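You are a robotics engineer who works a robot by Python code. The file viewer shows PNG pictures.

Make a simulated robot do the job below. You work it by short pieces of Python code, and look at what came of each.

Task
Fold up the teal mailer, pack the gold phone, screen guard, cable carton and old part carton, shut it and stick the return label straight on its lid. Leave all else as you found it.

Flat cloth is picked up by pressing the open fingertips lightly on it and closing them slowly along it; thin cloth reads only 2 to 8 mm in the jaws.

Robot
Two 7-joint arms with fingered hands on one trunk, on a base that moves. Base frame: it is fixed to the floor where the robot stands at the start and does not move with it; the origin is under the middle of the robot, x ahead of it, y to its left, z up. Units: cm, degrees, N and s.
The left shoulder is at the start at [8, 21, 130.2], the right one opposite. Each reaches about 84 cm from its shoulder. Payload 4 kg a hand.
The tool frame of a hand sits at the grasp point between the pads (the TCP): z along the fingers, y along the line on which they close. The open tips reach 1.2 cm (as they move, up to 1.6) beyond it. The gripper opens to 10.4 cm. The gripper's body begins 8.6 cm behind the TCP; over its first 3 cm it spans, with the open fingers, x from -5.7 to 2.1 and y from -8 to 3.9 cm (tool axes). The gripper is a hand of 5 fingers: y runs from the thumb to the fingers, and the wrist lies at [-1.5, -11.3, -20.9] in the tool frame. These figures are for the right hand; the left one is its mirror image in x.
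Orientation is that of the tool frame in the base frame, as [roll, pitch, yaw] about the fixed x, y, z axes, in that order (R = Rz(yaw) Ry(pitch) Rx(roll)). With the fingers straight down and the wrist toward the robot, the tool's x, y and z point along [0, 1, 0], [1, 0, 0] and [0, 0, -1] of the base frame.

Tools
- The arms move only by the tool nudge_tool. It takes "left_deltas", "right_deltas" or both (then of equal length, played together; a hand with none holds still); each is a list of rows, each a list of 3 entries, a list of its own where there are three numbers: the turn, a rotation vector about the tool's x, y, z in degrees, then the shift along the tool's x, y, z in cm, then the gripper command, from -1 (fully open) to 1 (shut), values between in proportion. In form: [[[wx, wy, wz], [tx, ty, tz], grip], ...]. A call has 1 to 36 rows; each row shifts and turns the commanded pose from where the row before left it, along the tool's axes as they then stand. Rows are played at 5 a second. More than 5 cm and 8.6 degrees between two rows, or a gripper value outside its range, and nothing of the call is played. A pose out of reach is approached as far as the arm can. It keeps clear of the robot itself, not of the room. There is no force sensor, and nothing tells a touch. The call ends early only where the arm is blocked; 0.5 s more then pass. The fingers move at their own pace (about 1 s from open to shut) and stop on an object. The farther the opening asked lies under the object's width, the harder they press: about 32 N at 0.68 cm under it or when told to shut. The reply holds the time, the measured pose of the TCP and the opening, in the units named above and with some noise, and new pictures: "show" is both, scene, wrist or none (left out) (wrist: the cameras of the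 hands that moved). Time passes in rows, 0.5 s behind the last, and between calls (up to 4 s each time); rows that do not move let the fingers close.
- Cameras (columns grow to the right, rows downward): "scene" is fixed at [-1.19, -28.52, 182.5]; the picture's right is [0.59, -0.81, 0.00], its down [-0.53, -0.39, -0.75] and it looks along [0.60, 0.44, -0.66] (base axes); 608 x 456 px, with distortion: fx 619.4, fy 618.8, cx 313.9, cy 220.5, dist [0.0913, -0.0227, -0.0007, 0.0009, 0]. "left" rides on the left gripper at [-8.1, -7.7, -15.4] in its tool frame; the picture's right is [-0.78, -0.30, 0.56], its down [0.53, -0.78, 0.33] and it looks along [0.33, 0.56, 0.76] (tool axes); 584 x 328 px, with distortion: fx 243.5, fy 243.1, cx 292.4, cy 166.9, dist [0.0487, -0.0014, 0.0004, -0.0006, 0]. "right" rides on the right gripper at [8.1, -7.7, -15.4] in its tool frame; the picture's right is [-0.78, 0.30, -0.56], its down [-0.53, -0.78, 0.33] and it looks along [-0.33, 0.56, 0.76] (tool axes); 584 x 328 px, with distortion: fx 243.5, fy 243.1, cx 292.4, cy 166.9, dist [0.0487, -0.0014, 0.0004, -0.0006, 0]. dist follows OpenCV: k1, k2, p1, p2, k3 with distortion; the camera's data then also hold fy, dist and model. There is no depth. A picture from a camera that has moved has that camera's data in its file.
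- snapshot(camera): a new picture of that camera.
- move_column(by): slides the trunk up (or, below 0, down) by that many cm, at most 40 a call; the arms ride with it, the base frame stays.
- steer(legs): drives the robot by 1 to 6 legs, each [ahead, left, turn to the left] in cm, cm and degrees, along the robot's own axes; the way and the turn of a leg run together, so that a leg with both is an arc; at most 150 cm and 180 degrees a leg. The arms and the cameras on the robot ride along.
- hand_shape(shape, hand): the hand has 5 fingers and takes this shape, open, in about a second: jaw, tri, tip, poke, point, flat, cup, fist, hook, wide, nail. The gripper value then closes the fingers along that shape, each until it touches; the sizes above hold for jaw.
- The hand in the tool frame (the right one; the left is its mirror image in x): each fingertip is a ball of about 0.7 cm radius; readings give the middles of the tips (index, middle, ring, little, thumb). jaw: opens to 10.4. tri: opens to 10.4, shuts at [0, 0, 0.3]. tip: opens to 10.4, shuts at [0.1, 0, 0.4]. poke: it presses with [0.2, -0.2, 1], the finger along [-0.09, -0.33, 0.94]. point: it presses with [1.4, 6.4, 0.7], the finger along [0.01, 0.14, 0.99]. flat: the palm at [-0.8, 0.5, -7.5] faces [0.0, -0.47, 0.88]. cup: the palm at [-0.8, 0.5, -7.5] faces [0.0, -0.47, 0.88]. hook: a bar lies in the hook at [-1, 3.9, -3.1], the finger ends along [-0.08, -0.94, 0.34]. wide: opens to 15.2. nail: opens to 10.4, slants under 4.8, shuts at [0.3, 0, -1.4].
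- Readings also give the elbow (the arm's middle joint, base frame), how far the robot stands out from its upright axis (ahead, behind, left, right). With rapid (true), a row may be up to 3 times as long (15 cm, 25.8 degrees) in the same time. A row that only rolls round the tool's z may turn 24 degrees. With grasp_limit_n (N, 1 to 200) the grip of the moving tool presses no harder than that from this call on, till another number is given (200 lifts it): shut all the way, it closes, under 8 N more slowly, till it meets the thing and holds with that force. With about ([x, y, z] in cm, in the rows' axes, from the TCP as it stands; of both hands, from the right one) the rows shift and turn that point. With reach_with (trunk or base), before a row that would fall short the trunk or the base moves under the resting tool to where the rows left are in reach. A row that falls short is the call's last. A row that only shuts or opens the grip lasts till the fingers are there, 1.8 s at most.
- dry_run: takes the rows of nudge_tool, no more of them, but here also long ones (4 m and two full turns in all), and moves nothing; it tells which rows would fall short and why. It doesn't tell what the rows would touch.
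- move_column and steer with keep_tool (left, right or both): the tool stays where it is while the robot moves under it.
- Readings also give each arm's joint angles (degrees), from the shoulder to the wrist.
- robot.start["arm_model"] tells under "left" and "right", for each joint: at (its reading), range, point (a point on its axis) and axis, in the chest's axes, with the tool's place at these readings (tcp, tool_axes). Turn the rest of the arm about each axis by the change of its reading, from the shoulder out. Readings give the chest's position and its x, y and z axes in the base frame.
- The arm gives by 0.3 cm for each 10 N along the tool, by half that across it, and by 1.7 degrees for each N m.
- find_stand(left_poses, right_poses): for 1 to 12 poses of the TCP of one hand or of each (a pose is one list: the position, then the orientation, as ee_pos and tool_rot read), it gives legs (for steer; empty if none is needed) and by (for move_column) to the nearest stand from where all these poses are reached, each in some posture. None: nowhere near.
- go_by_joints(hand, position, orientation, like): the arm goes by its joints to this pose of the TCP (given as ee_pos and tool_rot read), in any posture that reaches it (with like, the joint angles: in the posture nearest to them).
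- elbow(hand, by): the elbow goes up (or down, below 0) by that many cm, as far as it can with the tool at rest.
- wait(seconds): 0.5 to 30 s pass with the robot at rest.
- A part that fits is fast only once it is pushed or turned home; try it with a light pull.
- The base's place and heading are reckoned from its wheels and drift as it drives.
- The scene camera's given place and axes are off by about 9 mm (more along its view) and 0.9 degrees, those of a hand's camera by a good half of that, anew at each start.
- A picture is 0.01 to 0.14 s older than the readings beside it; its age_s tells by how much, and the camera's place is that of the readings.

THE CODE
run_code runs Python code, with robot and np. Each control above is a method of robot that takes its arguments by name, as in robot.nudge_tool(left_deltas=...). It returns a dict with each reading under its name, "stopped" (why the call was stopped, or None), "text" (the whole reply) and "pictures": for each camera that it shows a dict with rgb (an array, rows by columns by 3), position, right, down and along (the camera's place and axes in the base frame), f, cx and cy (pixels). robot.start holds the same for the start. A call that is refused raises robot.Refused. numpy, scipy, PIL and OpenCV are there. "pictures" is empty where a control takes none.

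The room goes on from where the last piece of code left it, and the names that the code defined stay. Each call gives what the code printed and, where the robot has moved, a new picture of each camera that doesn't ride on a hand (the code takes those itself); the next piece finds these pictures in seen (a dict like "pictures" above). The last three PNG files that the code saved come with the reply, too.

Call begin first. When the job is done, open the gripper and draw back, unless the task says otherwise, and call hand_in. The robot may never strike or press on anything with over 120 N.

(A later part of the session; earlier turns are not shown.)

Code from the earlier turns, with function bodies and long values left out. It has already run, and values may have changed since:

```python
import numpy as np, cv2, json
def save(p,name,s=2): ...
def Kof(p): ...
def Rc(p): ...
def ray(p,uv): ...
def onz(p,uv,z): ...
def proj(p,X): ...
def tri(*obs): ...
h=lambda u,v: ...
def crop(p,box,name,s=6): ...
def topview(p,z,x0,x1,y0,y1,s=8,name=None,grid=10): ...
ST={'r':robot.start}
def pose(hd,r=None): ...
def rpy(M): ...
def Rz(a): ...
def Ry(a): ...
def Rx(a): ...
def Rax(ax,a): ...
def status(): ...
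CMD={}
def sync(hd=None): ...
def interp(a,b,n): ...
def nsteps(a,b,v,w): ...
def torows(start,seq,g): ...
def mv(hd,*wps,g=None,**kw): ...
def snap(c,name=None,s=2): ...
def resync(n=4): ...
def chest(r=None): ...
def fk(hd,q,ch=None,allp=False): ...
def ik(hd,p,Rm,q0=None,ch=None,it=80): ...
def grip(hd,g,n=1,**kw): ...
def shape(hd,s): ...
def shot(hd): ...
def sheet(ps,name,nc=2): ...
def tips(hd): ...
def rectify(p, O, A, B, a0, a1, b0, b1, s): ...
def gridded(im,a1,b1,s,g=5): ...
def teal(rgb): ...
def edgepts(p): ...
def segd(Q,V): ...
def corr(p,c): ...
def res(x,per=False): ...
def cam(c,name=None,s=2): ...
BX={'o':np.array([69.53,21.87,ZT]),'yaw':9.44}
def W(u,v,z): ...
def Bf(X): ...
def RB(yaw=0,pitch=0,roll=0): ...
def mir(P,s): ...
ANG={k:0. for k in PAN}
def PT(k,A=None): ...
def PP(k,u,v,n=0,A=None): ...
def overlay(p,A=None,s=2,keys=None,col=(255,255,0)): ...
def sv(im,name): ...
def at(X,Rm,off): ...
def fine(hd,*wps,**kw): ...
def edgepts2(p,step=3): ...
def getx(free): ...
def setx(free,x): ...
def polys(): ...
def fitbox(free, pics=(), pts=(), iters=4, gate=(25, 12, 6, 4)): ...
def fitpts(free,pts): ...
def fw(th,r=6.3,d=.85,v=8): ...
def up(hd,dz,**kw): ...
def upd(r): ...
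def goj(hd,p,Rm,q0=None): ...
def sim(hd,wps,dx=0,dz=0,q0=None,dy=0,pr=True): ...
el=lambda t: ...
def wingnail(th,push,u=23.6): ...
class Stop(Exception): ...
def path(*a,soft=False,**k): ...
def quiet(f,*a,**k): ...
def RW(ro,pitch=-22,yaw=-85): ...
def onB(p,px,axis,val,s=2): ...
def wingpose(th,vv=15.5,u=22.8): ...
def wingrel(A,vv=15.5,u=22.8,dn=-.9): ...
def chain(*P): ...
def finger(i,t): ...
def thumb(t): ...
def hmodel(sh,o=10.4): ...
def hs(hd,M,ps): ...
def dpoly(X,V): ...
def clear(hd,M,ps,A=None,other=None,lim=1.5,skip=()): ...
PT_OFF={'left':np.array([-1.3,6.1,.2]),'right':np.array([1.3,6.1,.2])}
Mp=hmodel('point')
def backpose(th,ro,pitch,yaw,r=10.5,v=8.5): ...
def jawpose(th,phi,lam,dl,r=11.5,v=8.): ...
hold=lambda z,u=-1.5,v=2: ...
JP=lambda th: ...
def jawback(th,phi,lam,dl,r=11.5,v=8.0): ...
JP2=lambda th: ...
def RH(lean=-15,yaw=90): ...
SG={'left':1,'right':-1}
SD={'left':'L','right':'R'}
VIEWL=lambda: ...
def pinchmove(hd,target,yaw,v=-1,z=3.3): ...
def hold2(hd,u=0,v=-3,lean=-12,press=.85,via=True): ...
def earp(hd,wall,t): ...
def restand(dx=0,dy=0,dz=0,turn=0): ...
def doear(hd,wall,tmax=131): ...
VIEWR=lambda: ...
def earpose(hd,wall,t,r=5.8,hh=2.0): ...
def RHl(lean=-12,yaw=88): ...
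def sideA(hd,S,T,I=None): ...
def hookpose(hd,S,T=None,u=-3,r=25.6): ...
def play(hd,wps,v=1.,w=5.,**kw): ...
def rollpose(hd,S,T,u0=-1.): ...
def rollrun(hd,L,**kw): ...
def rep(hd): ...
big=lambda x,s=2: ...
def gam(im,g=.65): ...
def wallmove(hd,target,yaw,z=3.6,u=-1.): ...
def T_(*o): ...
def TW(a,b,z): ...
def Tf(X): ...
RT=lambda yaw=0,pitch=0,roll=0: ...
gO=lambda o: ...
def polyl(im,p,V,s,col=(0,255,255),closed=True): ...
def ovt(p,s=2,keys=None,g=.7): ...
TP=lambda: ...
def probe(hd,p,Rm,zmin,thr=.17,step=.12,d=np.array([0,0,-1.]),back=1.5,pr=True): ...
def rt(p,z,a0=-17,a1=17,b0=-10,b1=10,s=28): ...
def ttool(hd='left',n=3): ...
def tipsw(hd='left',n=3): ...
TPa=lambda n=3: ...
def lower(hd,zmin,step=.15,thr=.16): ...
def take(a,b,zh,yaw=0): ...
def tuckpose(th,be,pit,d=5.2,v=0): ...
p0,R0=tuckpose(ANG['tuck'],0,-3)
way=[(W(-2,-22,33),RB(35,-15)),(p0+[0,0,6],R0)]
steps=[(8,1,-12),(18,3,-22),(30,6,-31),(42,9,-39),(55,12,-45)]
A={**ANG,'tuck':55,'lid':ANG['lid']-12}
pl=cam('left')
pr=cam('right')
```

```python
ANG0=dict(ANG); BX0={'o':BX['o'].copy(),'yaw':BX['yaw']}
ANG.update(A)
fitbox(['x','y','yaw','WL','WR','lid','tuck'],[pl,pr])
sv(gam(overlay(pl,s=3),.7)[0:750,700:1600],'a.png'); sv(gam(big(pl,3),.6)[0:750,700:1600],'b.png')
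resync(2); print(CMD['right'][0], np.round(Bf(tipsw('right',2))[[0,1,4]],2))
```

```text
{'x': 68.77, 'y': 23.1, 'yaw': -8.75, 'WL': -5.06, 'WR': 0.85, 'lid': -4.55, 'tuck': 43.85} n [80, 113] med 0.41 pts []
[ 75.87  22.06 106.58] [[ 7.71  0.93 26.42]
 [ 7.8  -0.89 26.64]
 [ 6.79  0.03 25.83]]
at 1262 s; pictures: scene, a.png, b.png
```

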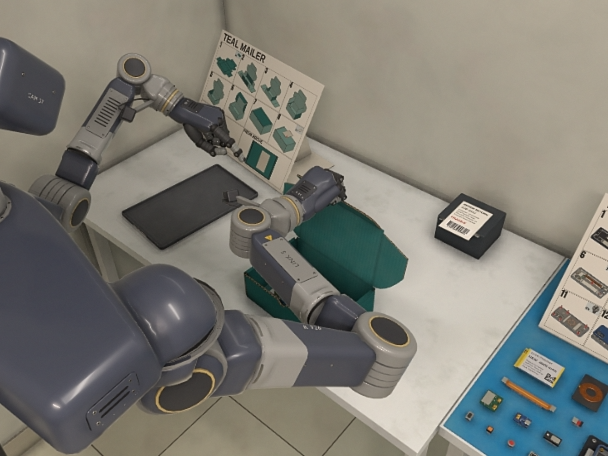

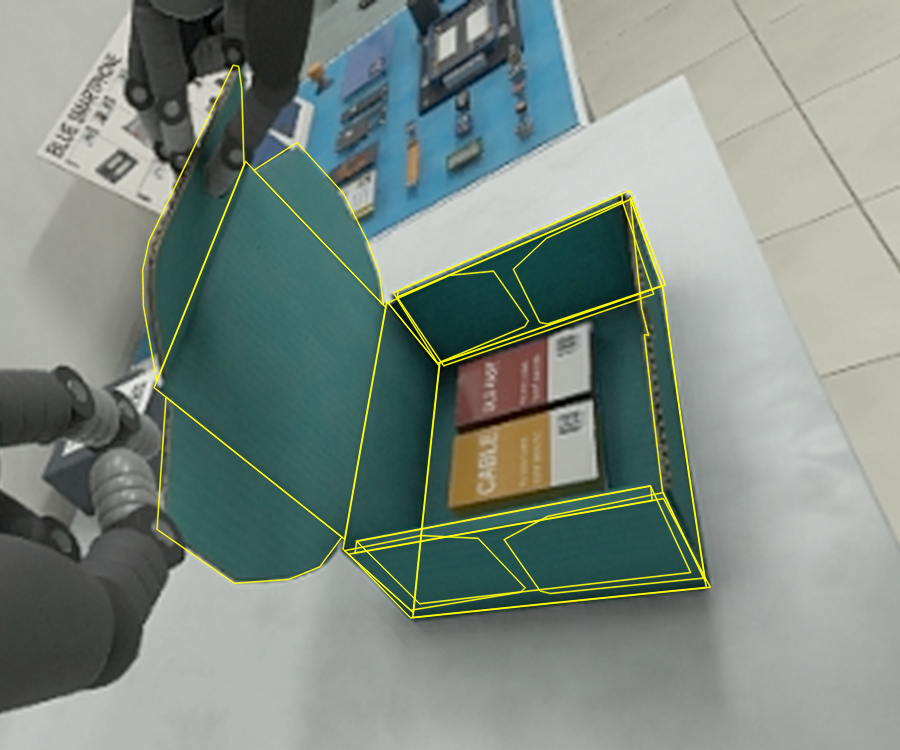

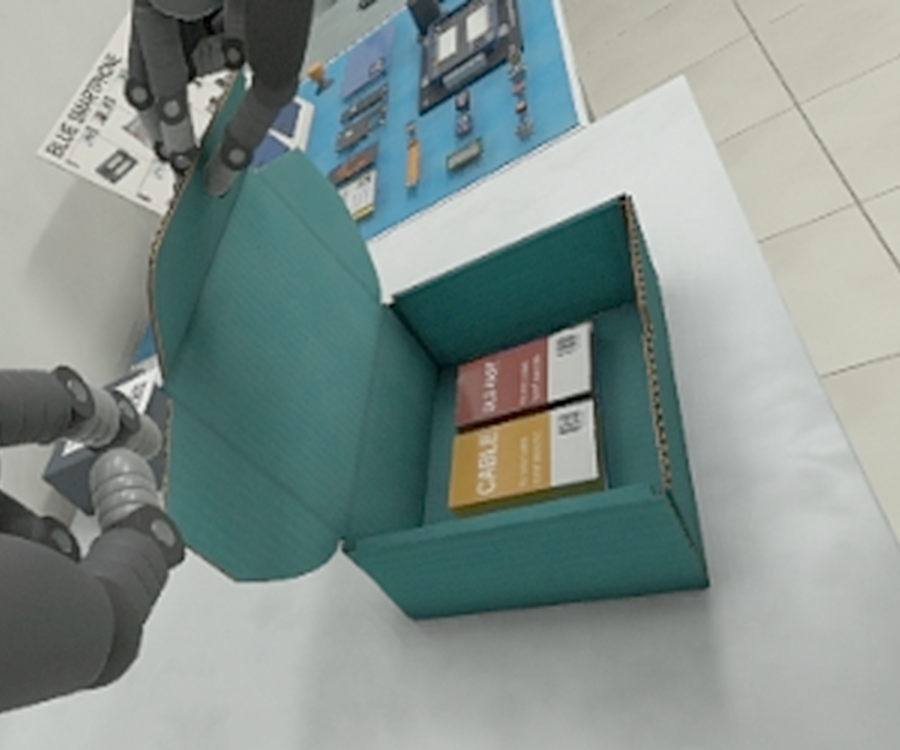

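```python
def tuckpose(th,lid,pit,d=5.2,v=0):
    A={**ANG,'tuck':th,'lid':lid}
    return at(PP('tuck',29.4+d,v,0,A),RB(1,pit),[0,0,.35])
print(np.round(tuckpose(46,-4.5,-45)[0]-CMD['right'][0],2))
steps=[(55,-5,-50),(65,-6,-56),(80,-7,-63)]
print(mv('right',*[tuckpose(*a) for a in steps+[(100,-9,-70)]],dry=True))
mv('right',*[tuckpose(*a) for a in steps],v=.5,w=3); print(ST['r']['right_opening'])
ANG.update(tuck=80,lid=-7)
pl=cam('left'); pr=cam('right')
fitbox(['x','y','yaw','WL','WR','lid','tuck'],[pl,pr])
sv(gam(overlay(pl,s=3),.7)[0:750,700:1600],'a.png'); sv(overlay(pr),'b.png'); status()
```

```text
[-0.16 -0.03 -0.13]
every row is in reach
right fingertips at the last pose, as now bent (base frame): [[75.7, 23.1, 101.9], [75.4, 21.3, 102.0], [68.4, 20.5, 103.6], [67.7, 19.5, 103.7], [74.8, 22.2, 100.9]]
right at [ 74.57  22.41 103.98] err [ 0.01  0.2  -0.03] ang 0.4 open 0.02
0.02
{'x': 68.95, 'y': 23.39, 'yaw': -9.4, 'WL': 2.06, 'WR': 1.64, 'lid': -5.25, 'tuck': 76.86} n [104, 82] med 0.90 pts []
left [73.62, 49.77, 105.01] [160.0, 0.0, 17.6] point open 9.6 q [28.7, 57.5, -18.6, 60.7, 74.7, -97.7, -65.6] elb [41.11, 62.84, 106.98]
right [74.57, 22.41, 103.98] [116.8, -0.1, 82.6] tri open 0.02 q [27.9, 56.3, -105.8, 93.0, -48.2, -83.7, 103.2] elb [41.82, -5.0, 108.33]
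base [12.26, 29.37, 0.1] chest [15.0, 29.62, 124.99] t 1263.6
at 1264 s; pictures: scene, a.png, b.png
```

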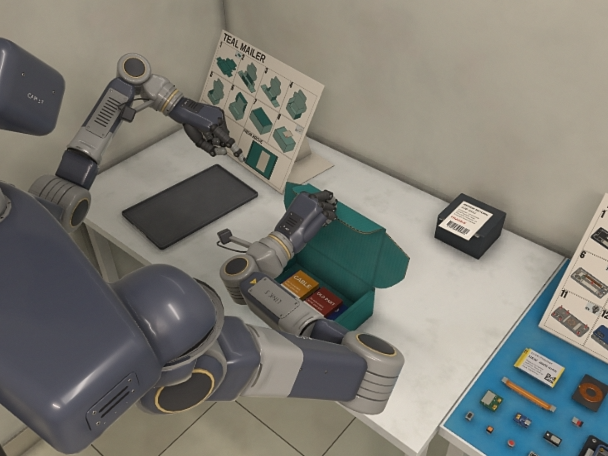

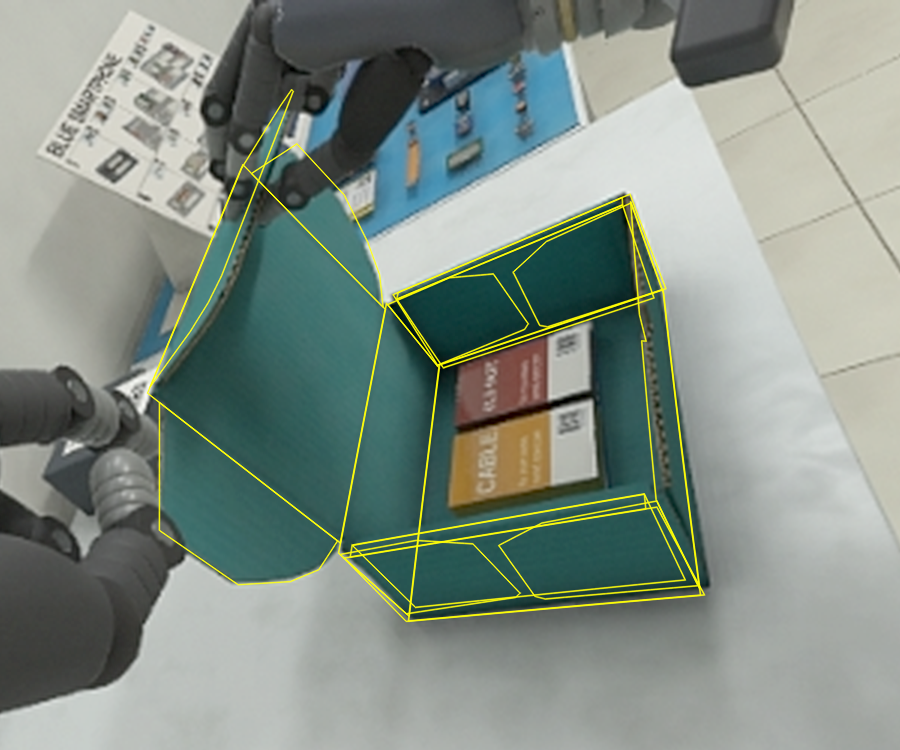

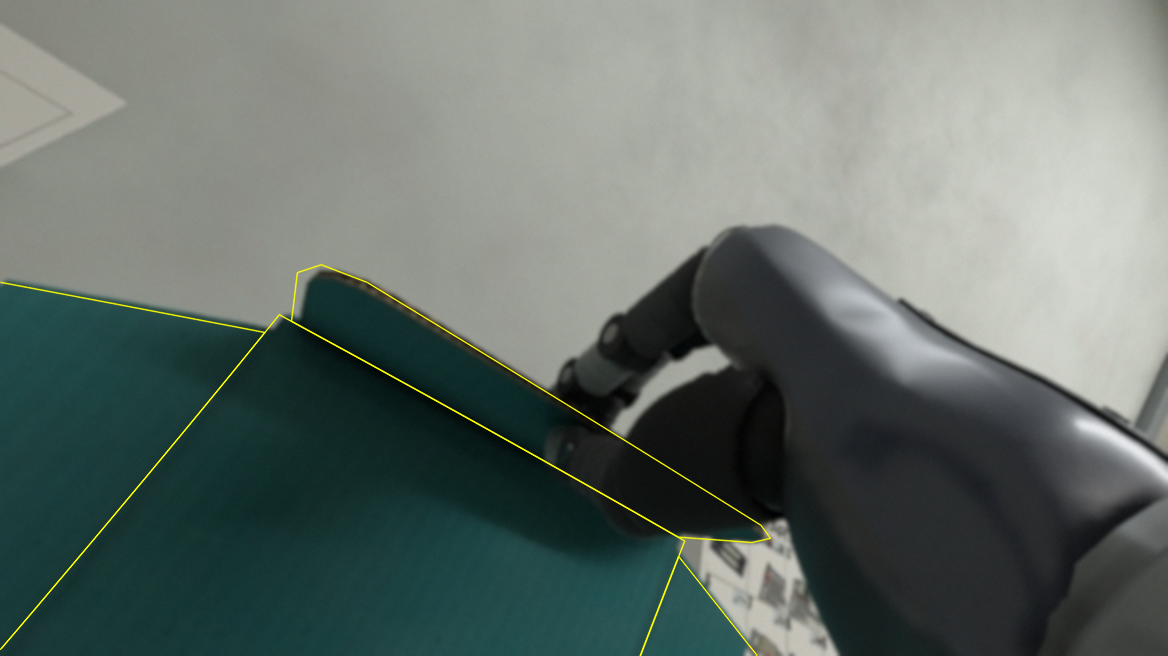

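```python
BX['o'][:2]=[68.77,23.1]; BX['yaw']=-8.75
mv('right',*[tuckpose(*a) for a in [(90,-9,-67),(101,-12,-70)]],v=.5,w=3); upd(robot.wait(seconds=.5))
ANG.update(tuck=101,lid=-12,WL=-3,WR=5)
pl=cam('left'); sv(gam(overlay(pl,s=3),.7)[0:750,700:1600],'a.png')
mv('right',*[tuckpose(*a) for a in [(85,-8,-64),(68,-4,-58)]],v=.6,w=3)
grip('right',gO(4.5),4)
p,Rm=CMD['right']
mv('right',(p-Rm[:,2]*5,Rm),v=1)
mv('right',(W(-6,-12,30),RB(20,-35)),(W(0,-27,24),RB(62,-20)),v=3)
resync(2); ANG.update(tuck=66,lid=-3)
pl=cam('left'); pr=cam('right')
fitbox(['x','y','yaw','WL','WR','lid','tuck'],[pl,pr])
sv(overlay(pl),'b.png'); sv(overlay(pr),'c.png')
```

```text
right at [ 75.6   22.2  102.18] err [ 0.18  0.13 -0.06] ang 0.7 open 0.02
right at [ 74.41  22.35 104.4 ] err [ 0.22  0.09 -0.5 ] ang 0.4 open 0.02
right at [ 70.32  22.89 107.01] err [ 0.34  0.06 -0.54] ang 0.5 open 4.5
right at [ 64.94  -3.34 103.69] err [ 0.28  0.25 -0.36] ang 0.5 open 4.5
{'x': 68.79, 'y': 22.92, 'yaw': -7.76, 'WL': -6.7, 'WR': 1.05, 'lid': -2.46, 'tuck': 77.16} n [112, 142] med 0.43 pts []
at 1278 s; pictures: scene, a.png, b.png, c.png
```

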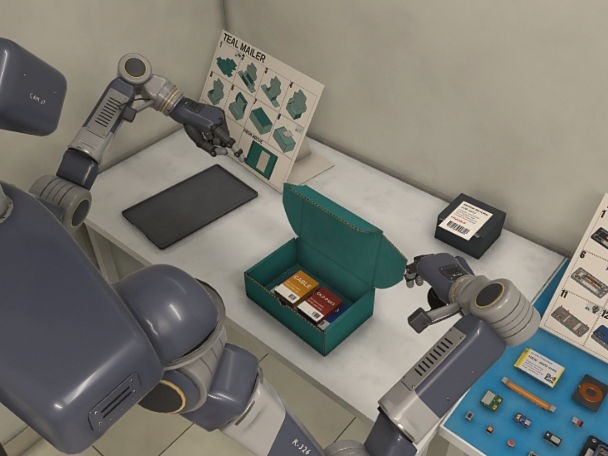

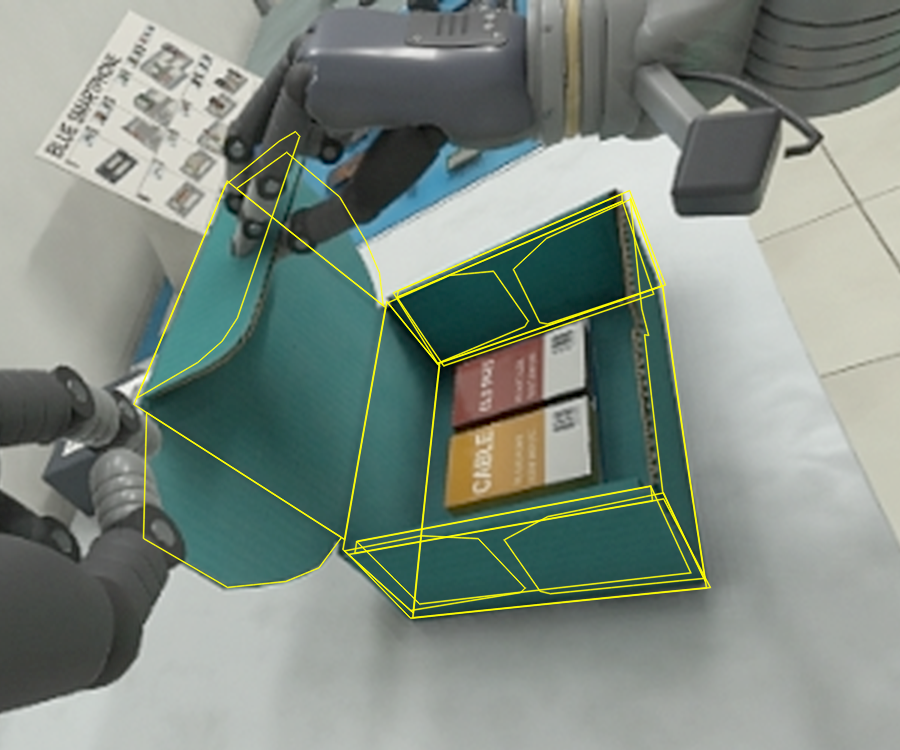

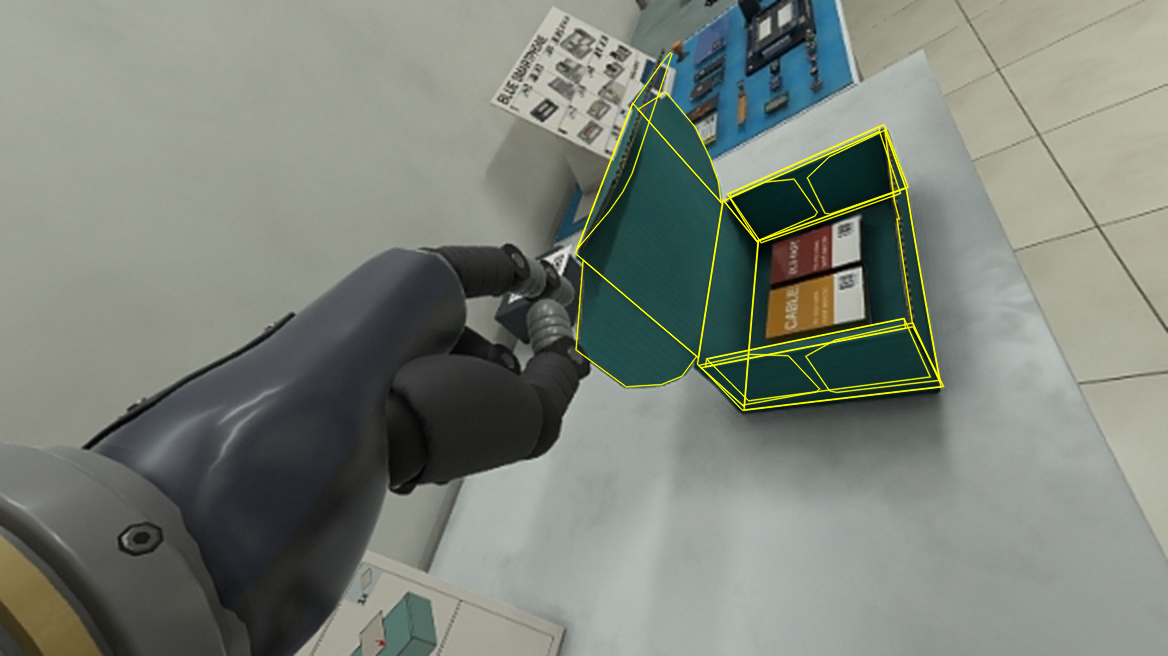

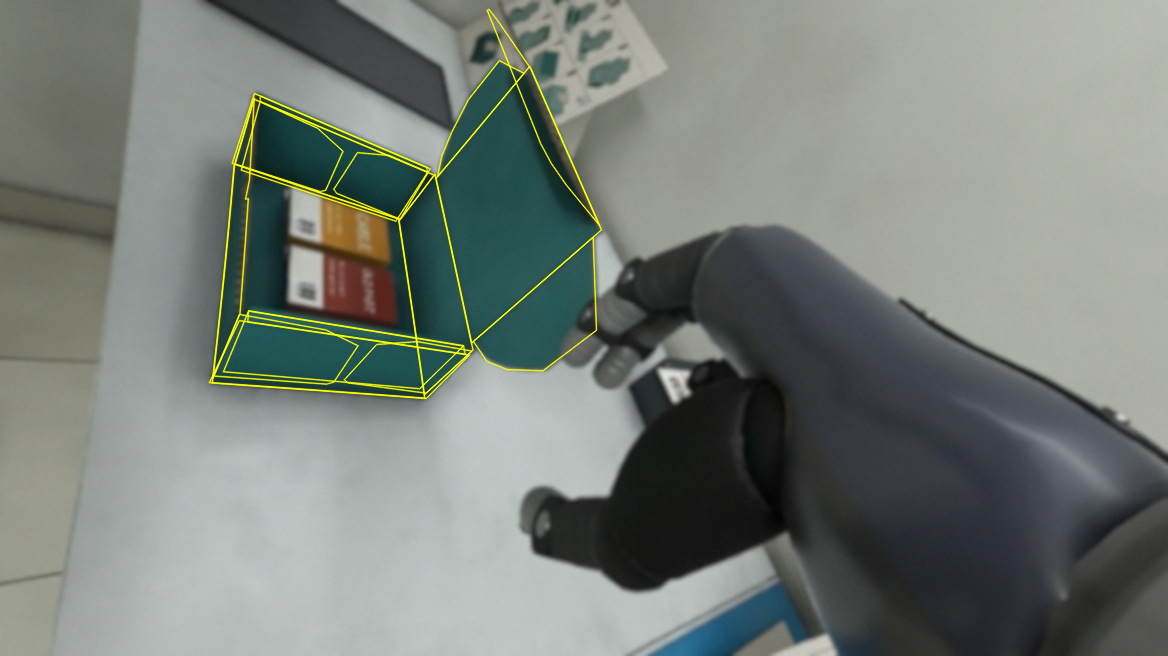

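```python
ANG['tuck']=73
shape('right','point')
Tl=ttool('left',2); Tr=ttool('right',2); print(np.round(Tl[[0,4]],2),np.round(Tr[[0,4]],2))
RHO=.85
def wingpose(hd,th,lid,al,rh=9,s=1.6,gap=0,pit=-47,d=None):
    sg=SG[hd]; k='W'+SD[hd]; A={**ANG,'lid':lid,k:th}
    Rm=RB(-sg*al,pit); a=np.radians(al); Rb_=Rz(BX['yaw'])
    if th<90-al and d is None:
        E=PP(k,14.75+rh,sg*16.95,0,A)
        X=E+Rb_@(np.array([np.sin(a),sg*np.cos(a),0])*(RHO+gap)+s*np.array([np.cos(a),-sg*np.sin(a),0]))
    else:
        X=PP(k,14.75+rh,sg*(10.4+(6.55-s if d is None else d)),-(RHO+gap),A)
    return at(X,Rm,PT_OFF[hd])
print(np.round(Bf(PP('WL',24,15,-1,{**ANG,'WL':90})),2))
L0=ANG['lid']
plan=[(0,L0,35),(9,L0+17,35),(30,L0+14,35),(54,L0+10,35),(75,L0+10,42),(96,L0+10,50),(96,30,50),(96,55,55)]
for hd in ('left','right'):
    for th,lid,al in plan:
        ps=wingpose(hd,th,lid,al); oth='right' if hd=='left' else 'left'
        print(th,round(lid),np.round(Bf(ps[0]+ps[1]@PT_OFF[hd]),1),clear(hd,Mp,ps,{'lid':lid,'WL':th,'WR':th},other=(Mp,wingpose(oth,th,lid,al)),lim=2))
    sim(hd,[wingpose(hd,*a) for a in plan],dx=-1,dy=.7)
```

```text
[[-1.31  6.29  0.03]
 [-1.68  3.12 -2.78]] [[ 1.33  6.24 -0.03]
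 [ 1.81  3.17 -2.56]]
[ 4.6  11.4  17.28]
0 -2 [10.9 16.7 16.4] {'WL': (0.0, (-1, 5, -2))}
9 15 [ 7.3 16.6 16.2] {'WL': (0.1, (-1, 5, -2))}
30 12 [ 5.5 15.9 16.1] {'WL': (0.1, (-1, 5, -2))}
54 8 [ 4.1 14.  16.3] {'WL': (-0.0, (-1, 6, -1))}
75 8 [ 3.  12.5 16.3] {'WL': (0.0, (-1, 6, 0))}
96 8 [ 2.6 10.7 16.3] {'WL': (0.0, (-1, 6, 0))}
96 30 [-0.4 10.7 13.5] {'WL': (0.0, (-1, 6, 0))}
96 55 [-2.1 10.7  9.4] {'FeL': (1.6, (-1, 6, 0)), 'SL': (1.2, (-1, 6, 0)), 'TL': (1.0, (-1, 6, 0)), 'IL': (1.0, (-1, 6, 0)), 'WL': (0.0, (-1, 6, 0))}
[  8.  29.   2.  59.  83. -53. -88.] 0.0 [34. 53. 97.]
[ 10.  22.   2.  68.  82. -55. -86.] 0.0 [31. 53. 96.]
[  9.  18.   2.  73.  81. -55. -85.] 0.0 [29. 52. 95.]
[  8.  15.   1.  77.  80. -53. -83.] 0.0 [27. 52. 95.]
[  9.  18.   1.  74.  82. -60. -85.] 0.0 [28. 52. 95.]
[  9.  23.   0.  68.  83. -67. -88.] 0.0 [31. 53. 96.]
[ 10.  17.   1.  69.  85. -68. -92.] 0.0 [28. 53. 95.]
[  12.   19.    1.   59.   86.  -74. -101.] 0.0 [29. 53. 96.]
0 -2 [ 10.9 -16.7  16.4] {'WR': (0.0, (1, 5, -2))}
9 15 [  7.3 -16.6  16.2] {'WR': (0.1, (1, 5, -2))}
30 12 [  5.5 -15.9  16.1] {'WR': (0.1, (1, 5, -2))}
54 8 [  4.1 -14.   16.3] {'WR': (-0.0, (1, 6, -1))}
75 8 [  3.  -12.5  16.3] {'WR': (0.0, (1, 6, 0))}
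96 8 [  2.6 -10.7  16.3] {'WR': (0.0, (1, 6, 0))}
96 30 [ -0.4 -10.7  13.5] {'WR': (0.0, (1, 6, 0))}
96 55 [ -2.1 -10.7   9.4] {'FeR': (1.6, (1, 6, 0)), 'SR': (1.3, (1, 6, 0)), 'TR': (1.0, (1, 6, 0)), 'IR': (1.0, (1, 6, 0)), 'WR': (0.0, (1, 6, 0))}
[ 23.  20.  11.  71.  80. -61. -86.] 0.0 [29.  6. 96.]
[ 24.  13.  12.  78.  81. -63. -86.] 0.0 [26.  8. 95.]
[ 23.  10.  12.  82.  81. -62. -85.] 0.0 [24.  8. 95.]
[ 21.   6.  11.  87.  82. -60. -84.] 0.0 [22.  9. 95.]
[ 22.   9.  11.  84.  82. -67. -85.] 0.0 [24.  9. 95.]
[ 23.  14.  10.  78.  82. -75. -87.] 0.0 [26.  8. 95.]
[ 23.   8.  11.  79.  84. -76. -92.] 0.0 [24.  9. 95.]
[  25.   10.   12.   69.   84.  -82. -101.] 0.0 [25.  8. 95.]
at 1281 s; pictures: scene
```

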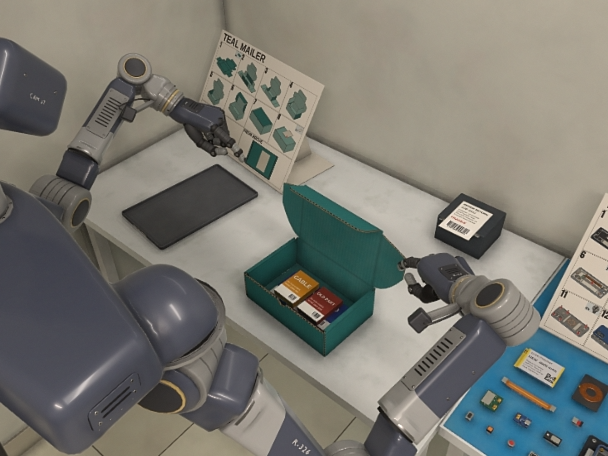

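```python
PT_OFF['left']=np.array([-1.31,6.22,.08]); PT_OFF['right']=np.array([1.33,6.2,.05])
def both(f,*steps,**kw): return path(L=[f('left',*a) for a in steps],R=[f('right',*a) for a in steps],**kw)
def sh(ps,u=0,v=0,z=0): return (ps[0]+Rz(BX['yaw'])@np.array([u,v,z],float),ps[1])
wa={hd:[sh(wingpose(hd,-5,L0,35),0,SG[hd]*8,3),sh(wingpose(hd,-5,L0,35),1.5,SG[hd]*2),sh(wingpose(hd,-5,L0,35),1.3,SG[hd]*.1)] for hd in SG}
print(path(L=wa['left'],R=wa['right'],dry=True))
path(L=wa['left'][:2],R=wa['right'][:2],v=2); resync(2)
path(L=wa['left'][2:],R=wa['right'][2:],v=.7); resync(2); status()
pl=cam('left'); pr=cam('right')
sv(overlay(pl),'a.png'); sv(overlay(pr),'b.png')
```

```text
every row is in reach
left fingertips at the last pose, as now bent (base frame): [[83.7, 37.7, 96.5], [78.6, 45.4, 95.2], [79.2, 46.9, 95.5], [79.8, 48.1, 95.7], [80.3, 40.3, 95.9]]
right fingertips at the last pose, as now bent (base frame): [[79.2, 4.3, 96.5], [72.3, -1.8, 95.3], [72.6, -3.4, 95.5], [72.8, -4.6, 95.9], [75.4, 2.9, 96.0]]
left at [81.93 43.63 91.75] err [ 0.01  0.06 -0.18] ang 0.4 open 9.6
right at [76.14 -0.79 91.93] err [ 0.19 -0.28  0.  ] ang 0.3 open 0.0
left at [81.49 41.45 91.92] err [ 0.03 -0.27 -0.01] ang 0.3 open 9.6
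right at [75.89  1.47 91.91] err [-0.12  0.07 -0.02] ang 0.3 open 0.0
left [81.5, 41.45, 91.92] [133.3, 0.0, 47.3] point open 9.6 q [13.4, 31.2, -6.1, 56.5, 88.3, -51.1, -89.6] elb [33.63, 54.13, 98.13]
right [75.89, 1.47, 91.92] [132.8, 0.2, 117.4] point open 0.0 q [49.6, 22.3, -29.3, 70.3, 94.4, -49.5, -86.6] elb [26.11, 0.41, 96.2]
base [12.26, 29.37, 0.1] chest [15.19, 29.49, 125.18] t 1288.1
at 1288 s; pictures: scene, a.png, b.png
```

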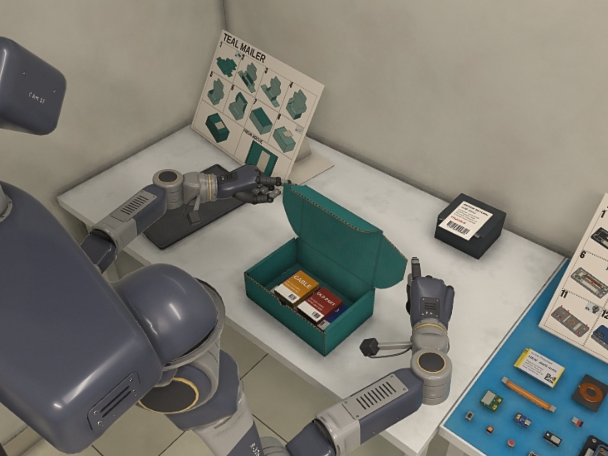

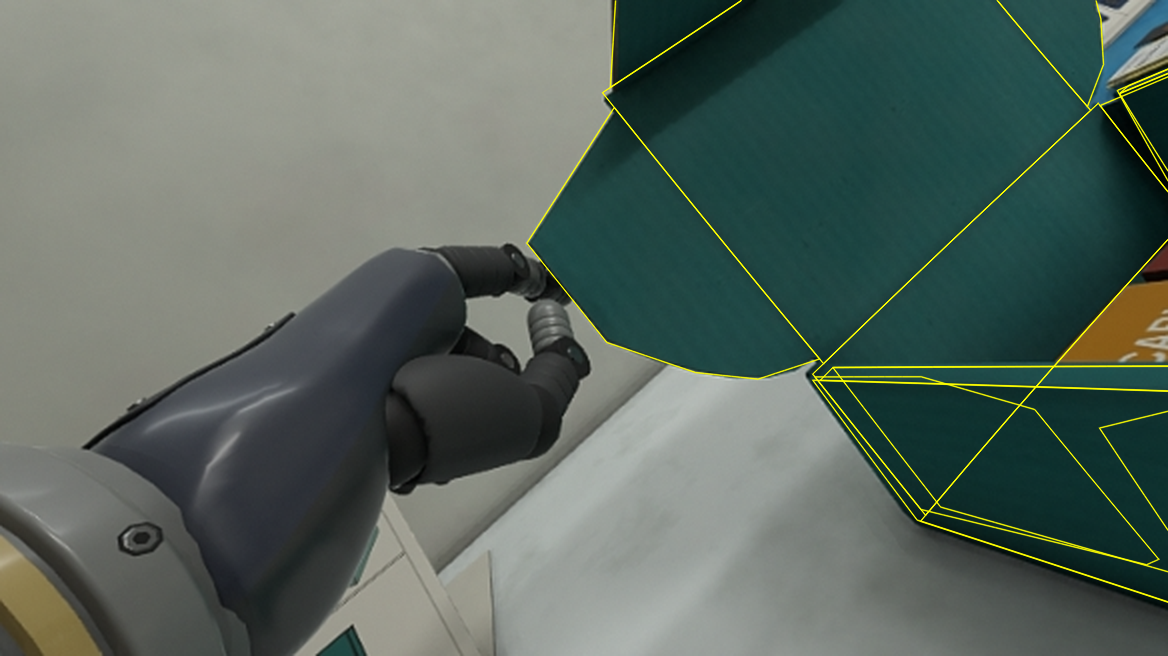

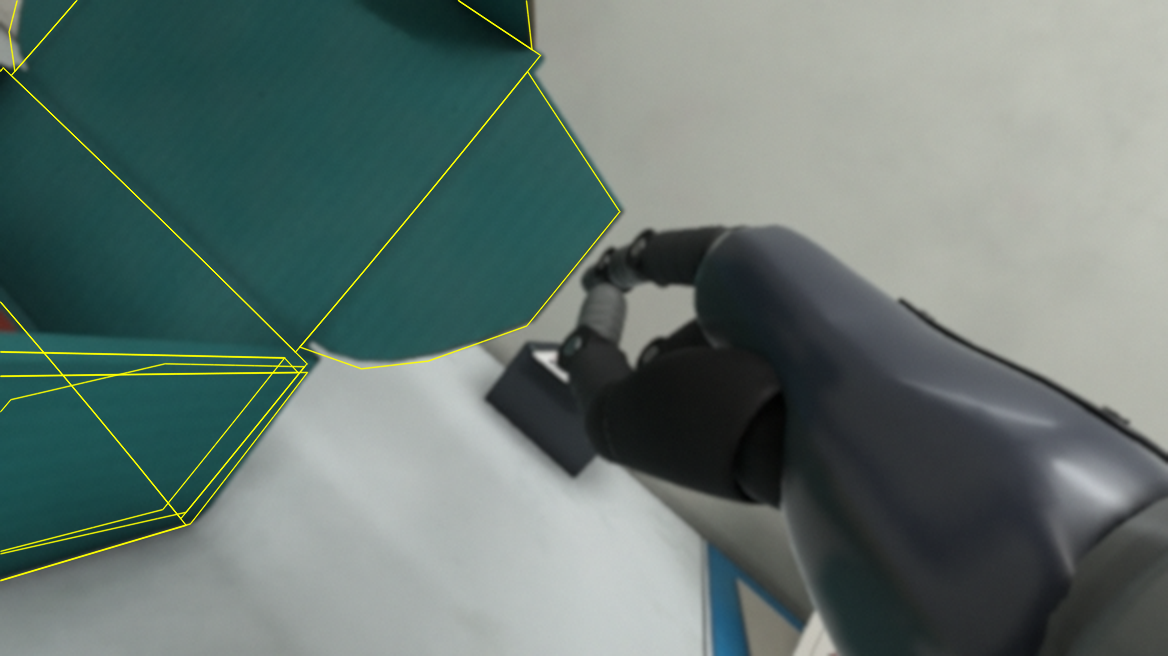

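```python
fitbox(['x','y','yaw','WL','WR','lid','tuck'],[pl,pr])
L0=ANG['lid']; print(ANG['tuck'])
both(wingpose,(0,L0,35),(9,L0+17,35),v=.5)
both(wingpose,(16,L0+16,35),v=.3)
A={**ANG,'WL':16,'WR':16,'lid':L0+16}
pl=cam('left'); pr=cam('right')
sv(overlay(pl,A),'a.png'); sv(overlay(pr,A),'b.png')
```

```text
{'x': 69.05, 'y': 22.91, 'yaw': -8.24, 'WL': -4.09, 'WR': 3.5, 'lid': -3.21, 'tuck': 75.3} n [98, 118] med 0.58 pts []
75.30314827746204
left at [76.42 42.29 91.94] err [-0.07  0.06  0.13] ang 0.8 open 9.6
right at [70.81  2.06 91.94] err [ 0.06 -0.21  0.13] ang 0.8 open 9.59
left at [75.8  42.26 91.94] err [-0.05  0.12  0.2 ] ang 0.8 open 0.0
right at [70.05  2.32 91.78] err [-0.11 -0.21  0.04] ang 0.8 open 0.0
at 1293 s; pictures: scene, a.png, b.png
```

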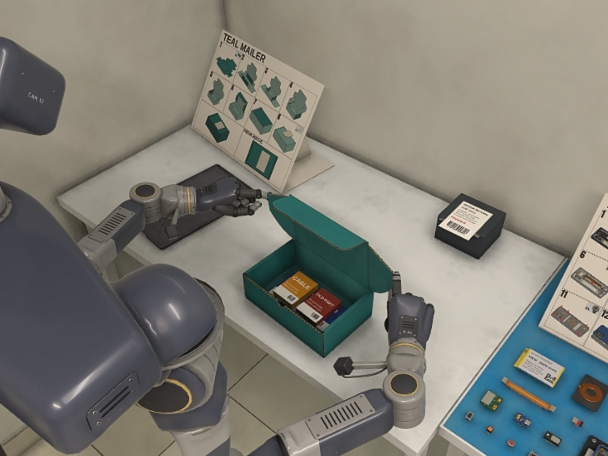

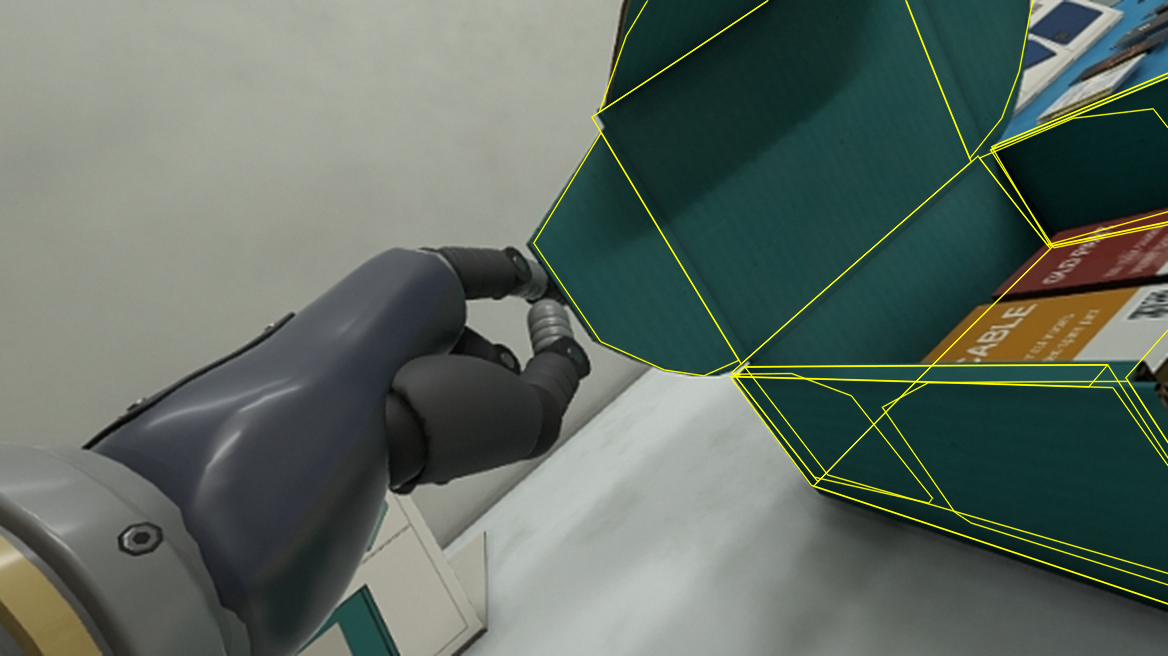

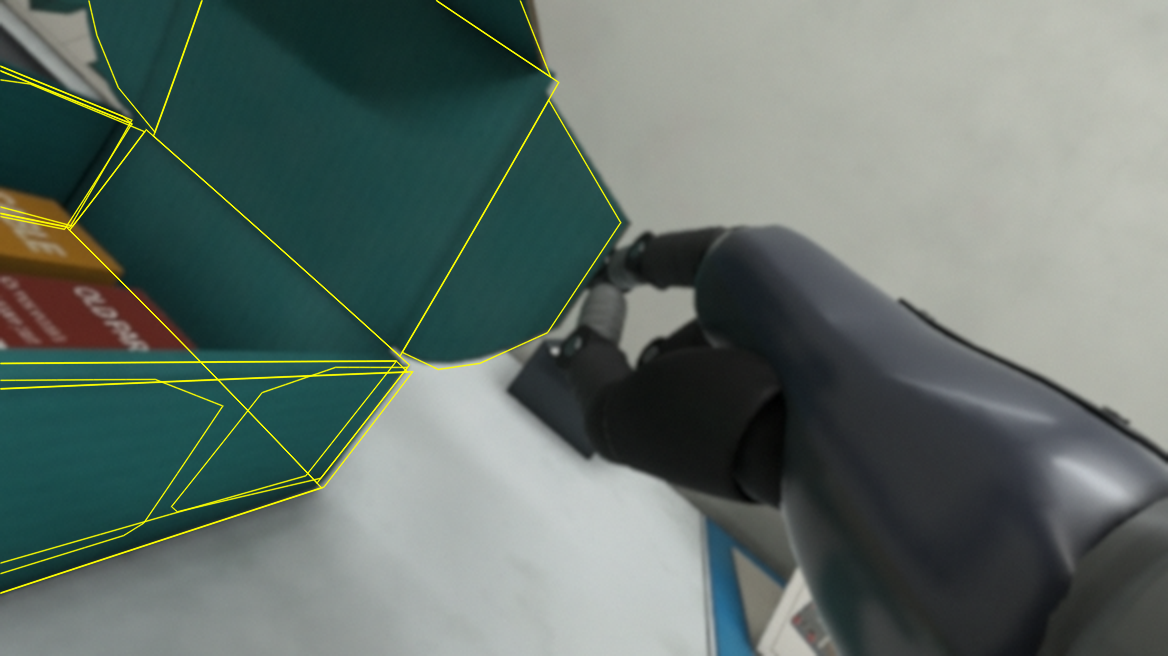

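```python
both(wingpose,(30,L0+14,35),(42,L0+12,35),(54,L0+10,35),v=.4)
A={**ANG,'WL':54,'WR':54,'lid':L0+10}
pl=cam('left'); pr=cam('right')
sv(overlay(pl,A),'a.png'); sv(overlay(pr,A),'b.png')
```

```text
left at [72.89 40.34 92.12] err [-0.07  0.25  0.22] ang 0.5 open 0.0
right at [67.93  5.03 91.97] err [-0.04 -0.29  0.08] ang 0.9 open 0.0
at 1295 s; pictures: scene, a.png, b.png
```

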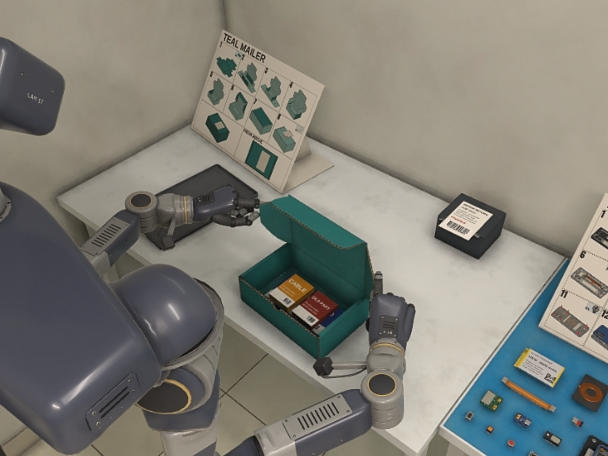

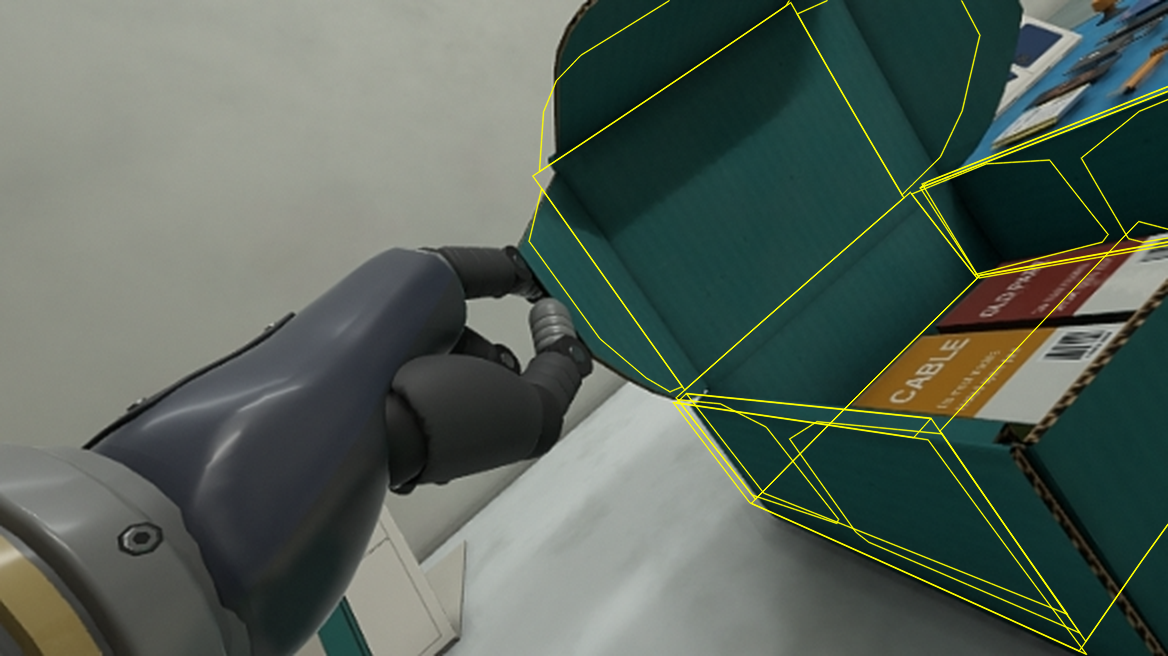

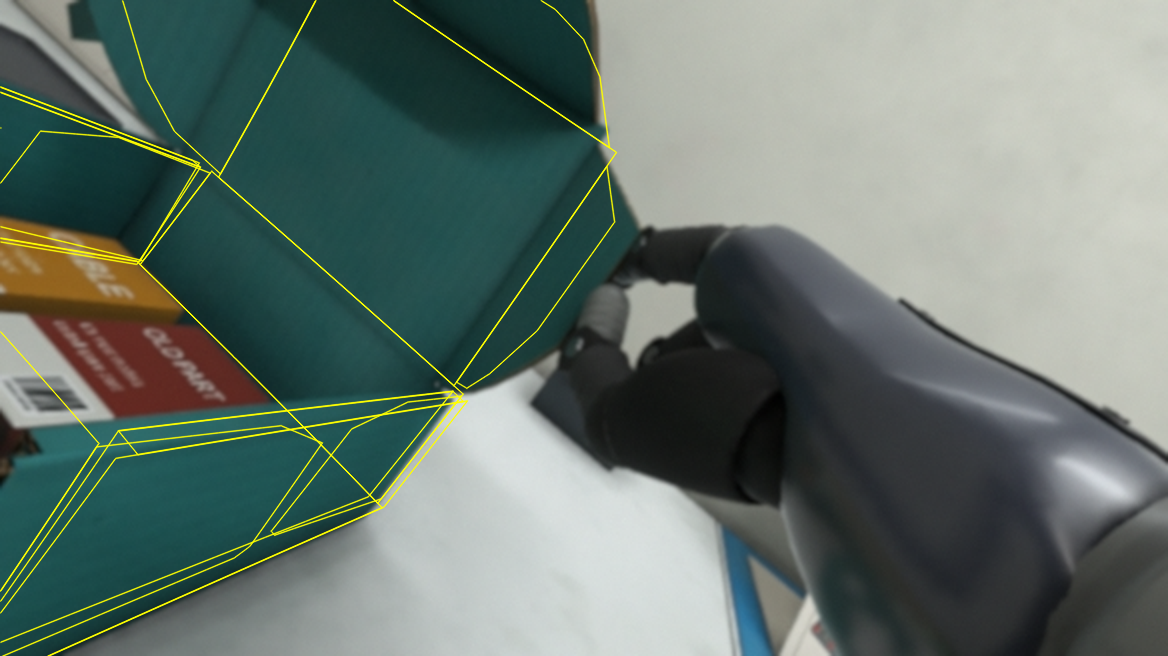

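```python
ANG.update(WL=48,WR=46,lid=L0+10); BX['o']=W(-1.6,0,0)
fitbox(['x','y','yaw','WL','WR','lid','tuck','B'],[pl,pr])
sv(overlay(pl),'a.png'); sv(overlay(pr),'b.png')
resync(2)
for hd in SG: print(np.round(Bf(tipsw(hd,2))[[0,4]],2))
```

```text
{'x': 67.54, 'y': 23.0, 'yaw': -8.82, 'WL': 37.24, 'WR': 37.72, 'lid': -0.8, 'tuck': 69.91, 'B': 93.03} n [83, 102] med 0.83 pts []
[[ 5.26 14.41 16.48]
 [ 1.68 16.47 16.06]]
[[  5.98 -13.94  16.41]
 [  2.4  -16.03  16.02]]
at 1298 s; pictures: scene, a.png, b.png
```

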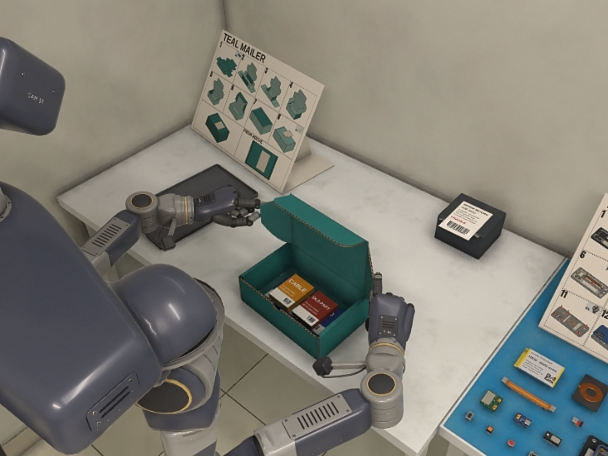

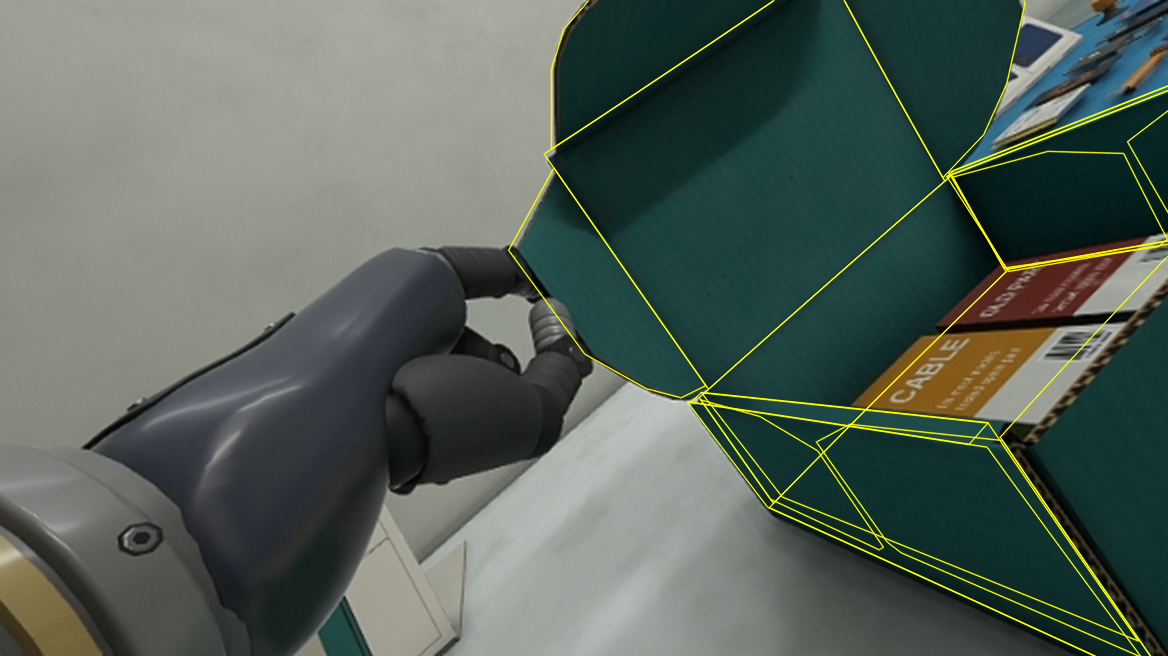

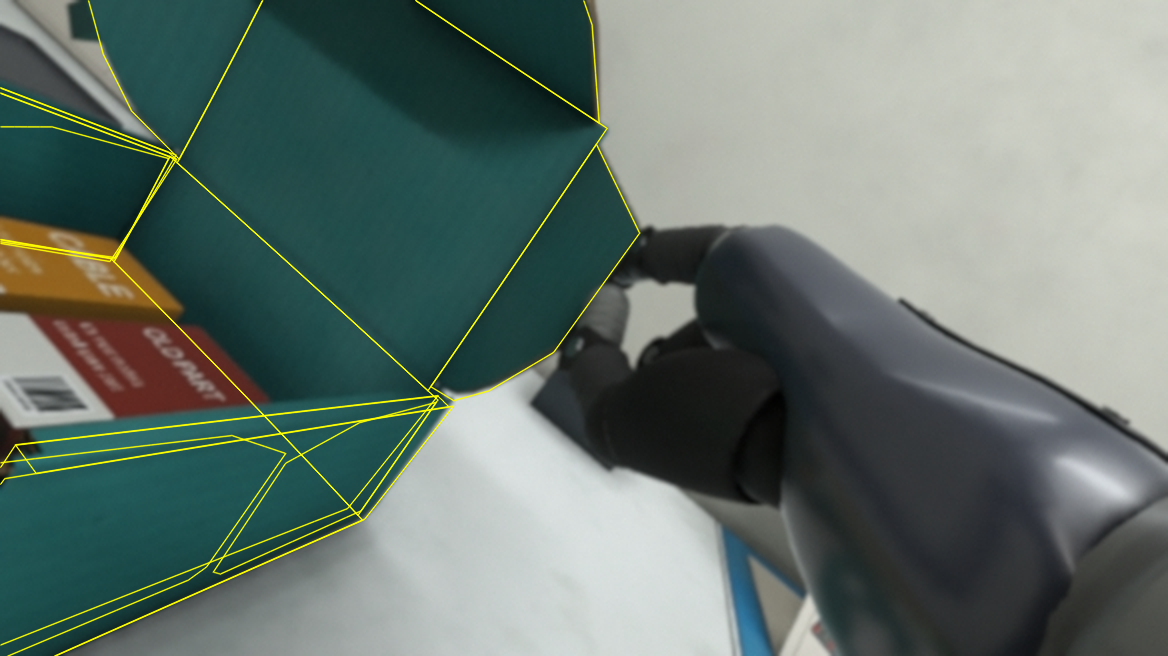

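```python
BX['o']=W(-.15,0,0); ANG.update(B=92,lid=0,tuck=72)
wp=lambda hd,th,lid,al:wingpose(hd,th,lid,al,s=3.0,rh=10.9-1.9)
for hd in SG: print(np.round(Bf(wp(hd,42,0,35)[0])-Bf(CMD[hd][0]),2))
both(wp,(44,0,24),(58,-2,20),(69,-3,20),v=.4,w=3)
ANG.update(WL=69,WR=69,lid=-3)
pl=cam('left'); pr=cam('right')
sv(overlay(pl),'a.png'); sv(overlay(pr),'b.png')
```

```text
[-0.22 -0.13 -0.17]
[-0.85 -0.19 -0.09]
left at [70.42 37.8  92.12] err [ 0.05 -0.17 -0.09] ang 0.2 open 0.0
right at [65.57  7.93 92.15] err [-0.17  0.06 -0.05] ang 0.6 open 9.62
at 1301 s; pictures: scene, a.png, b.png
```

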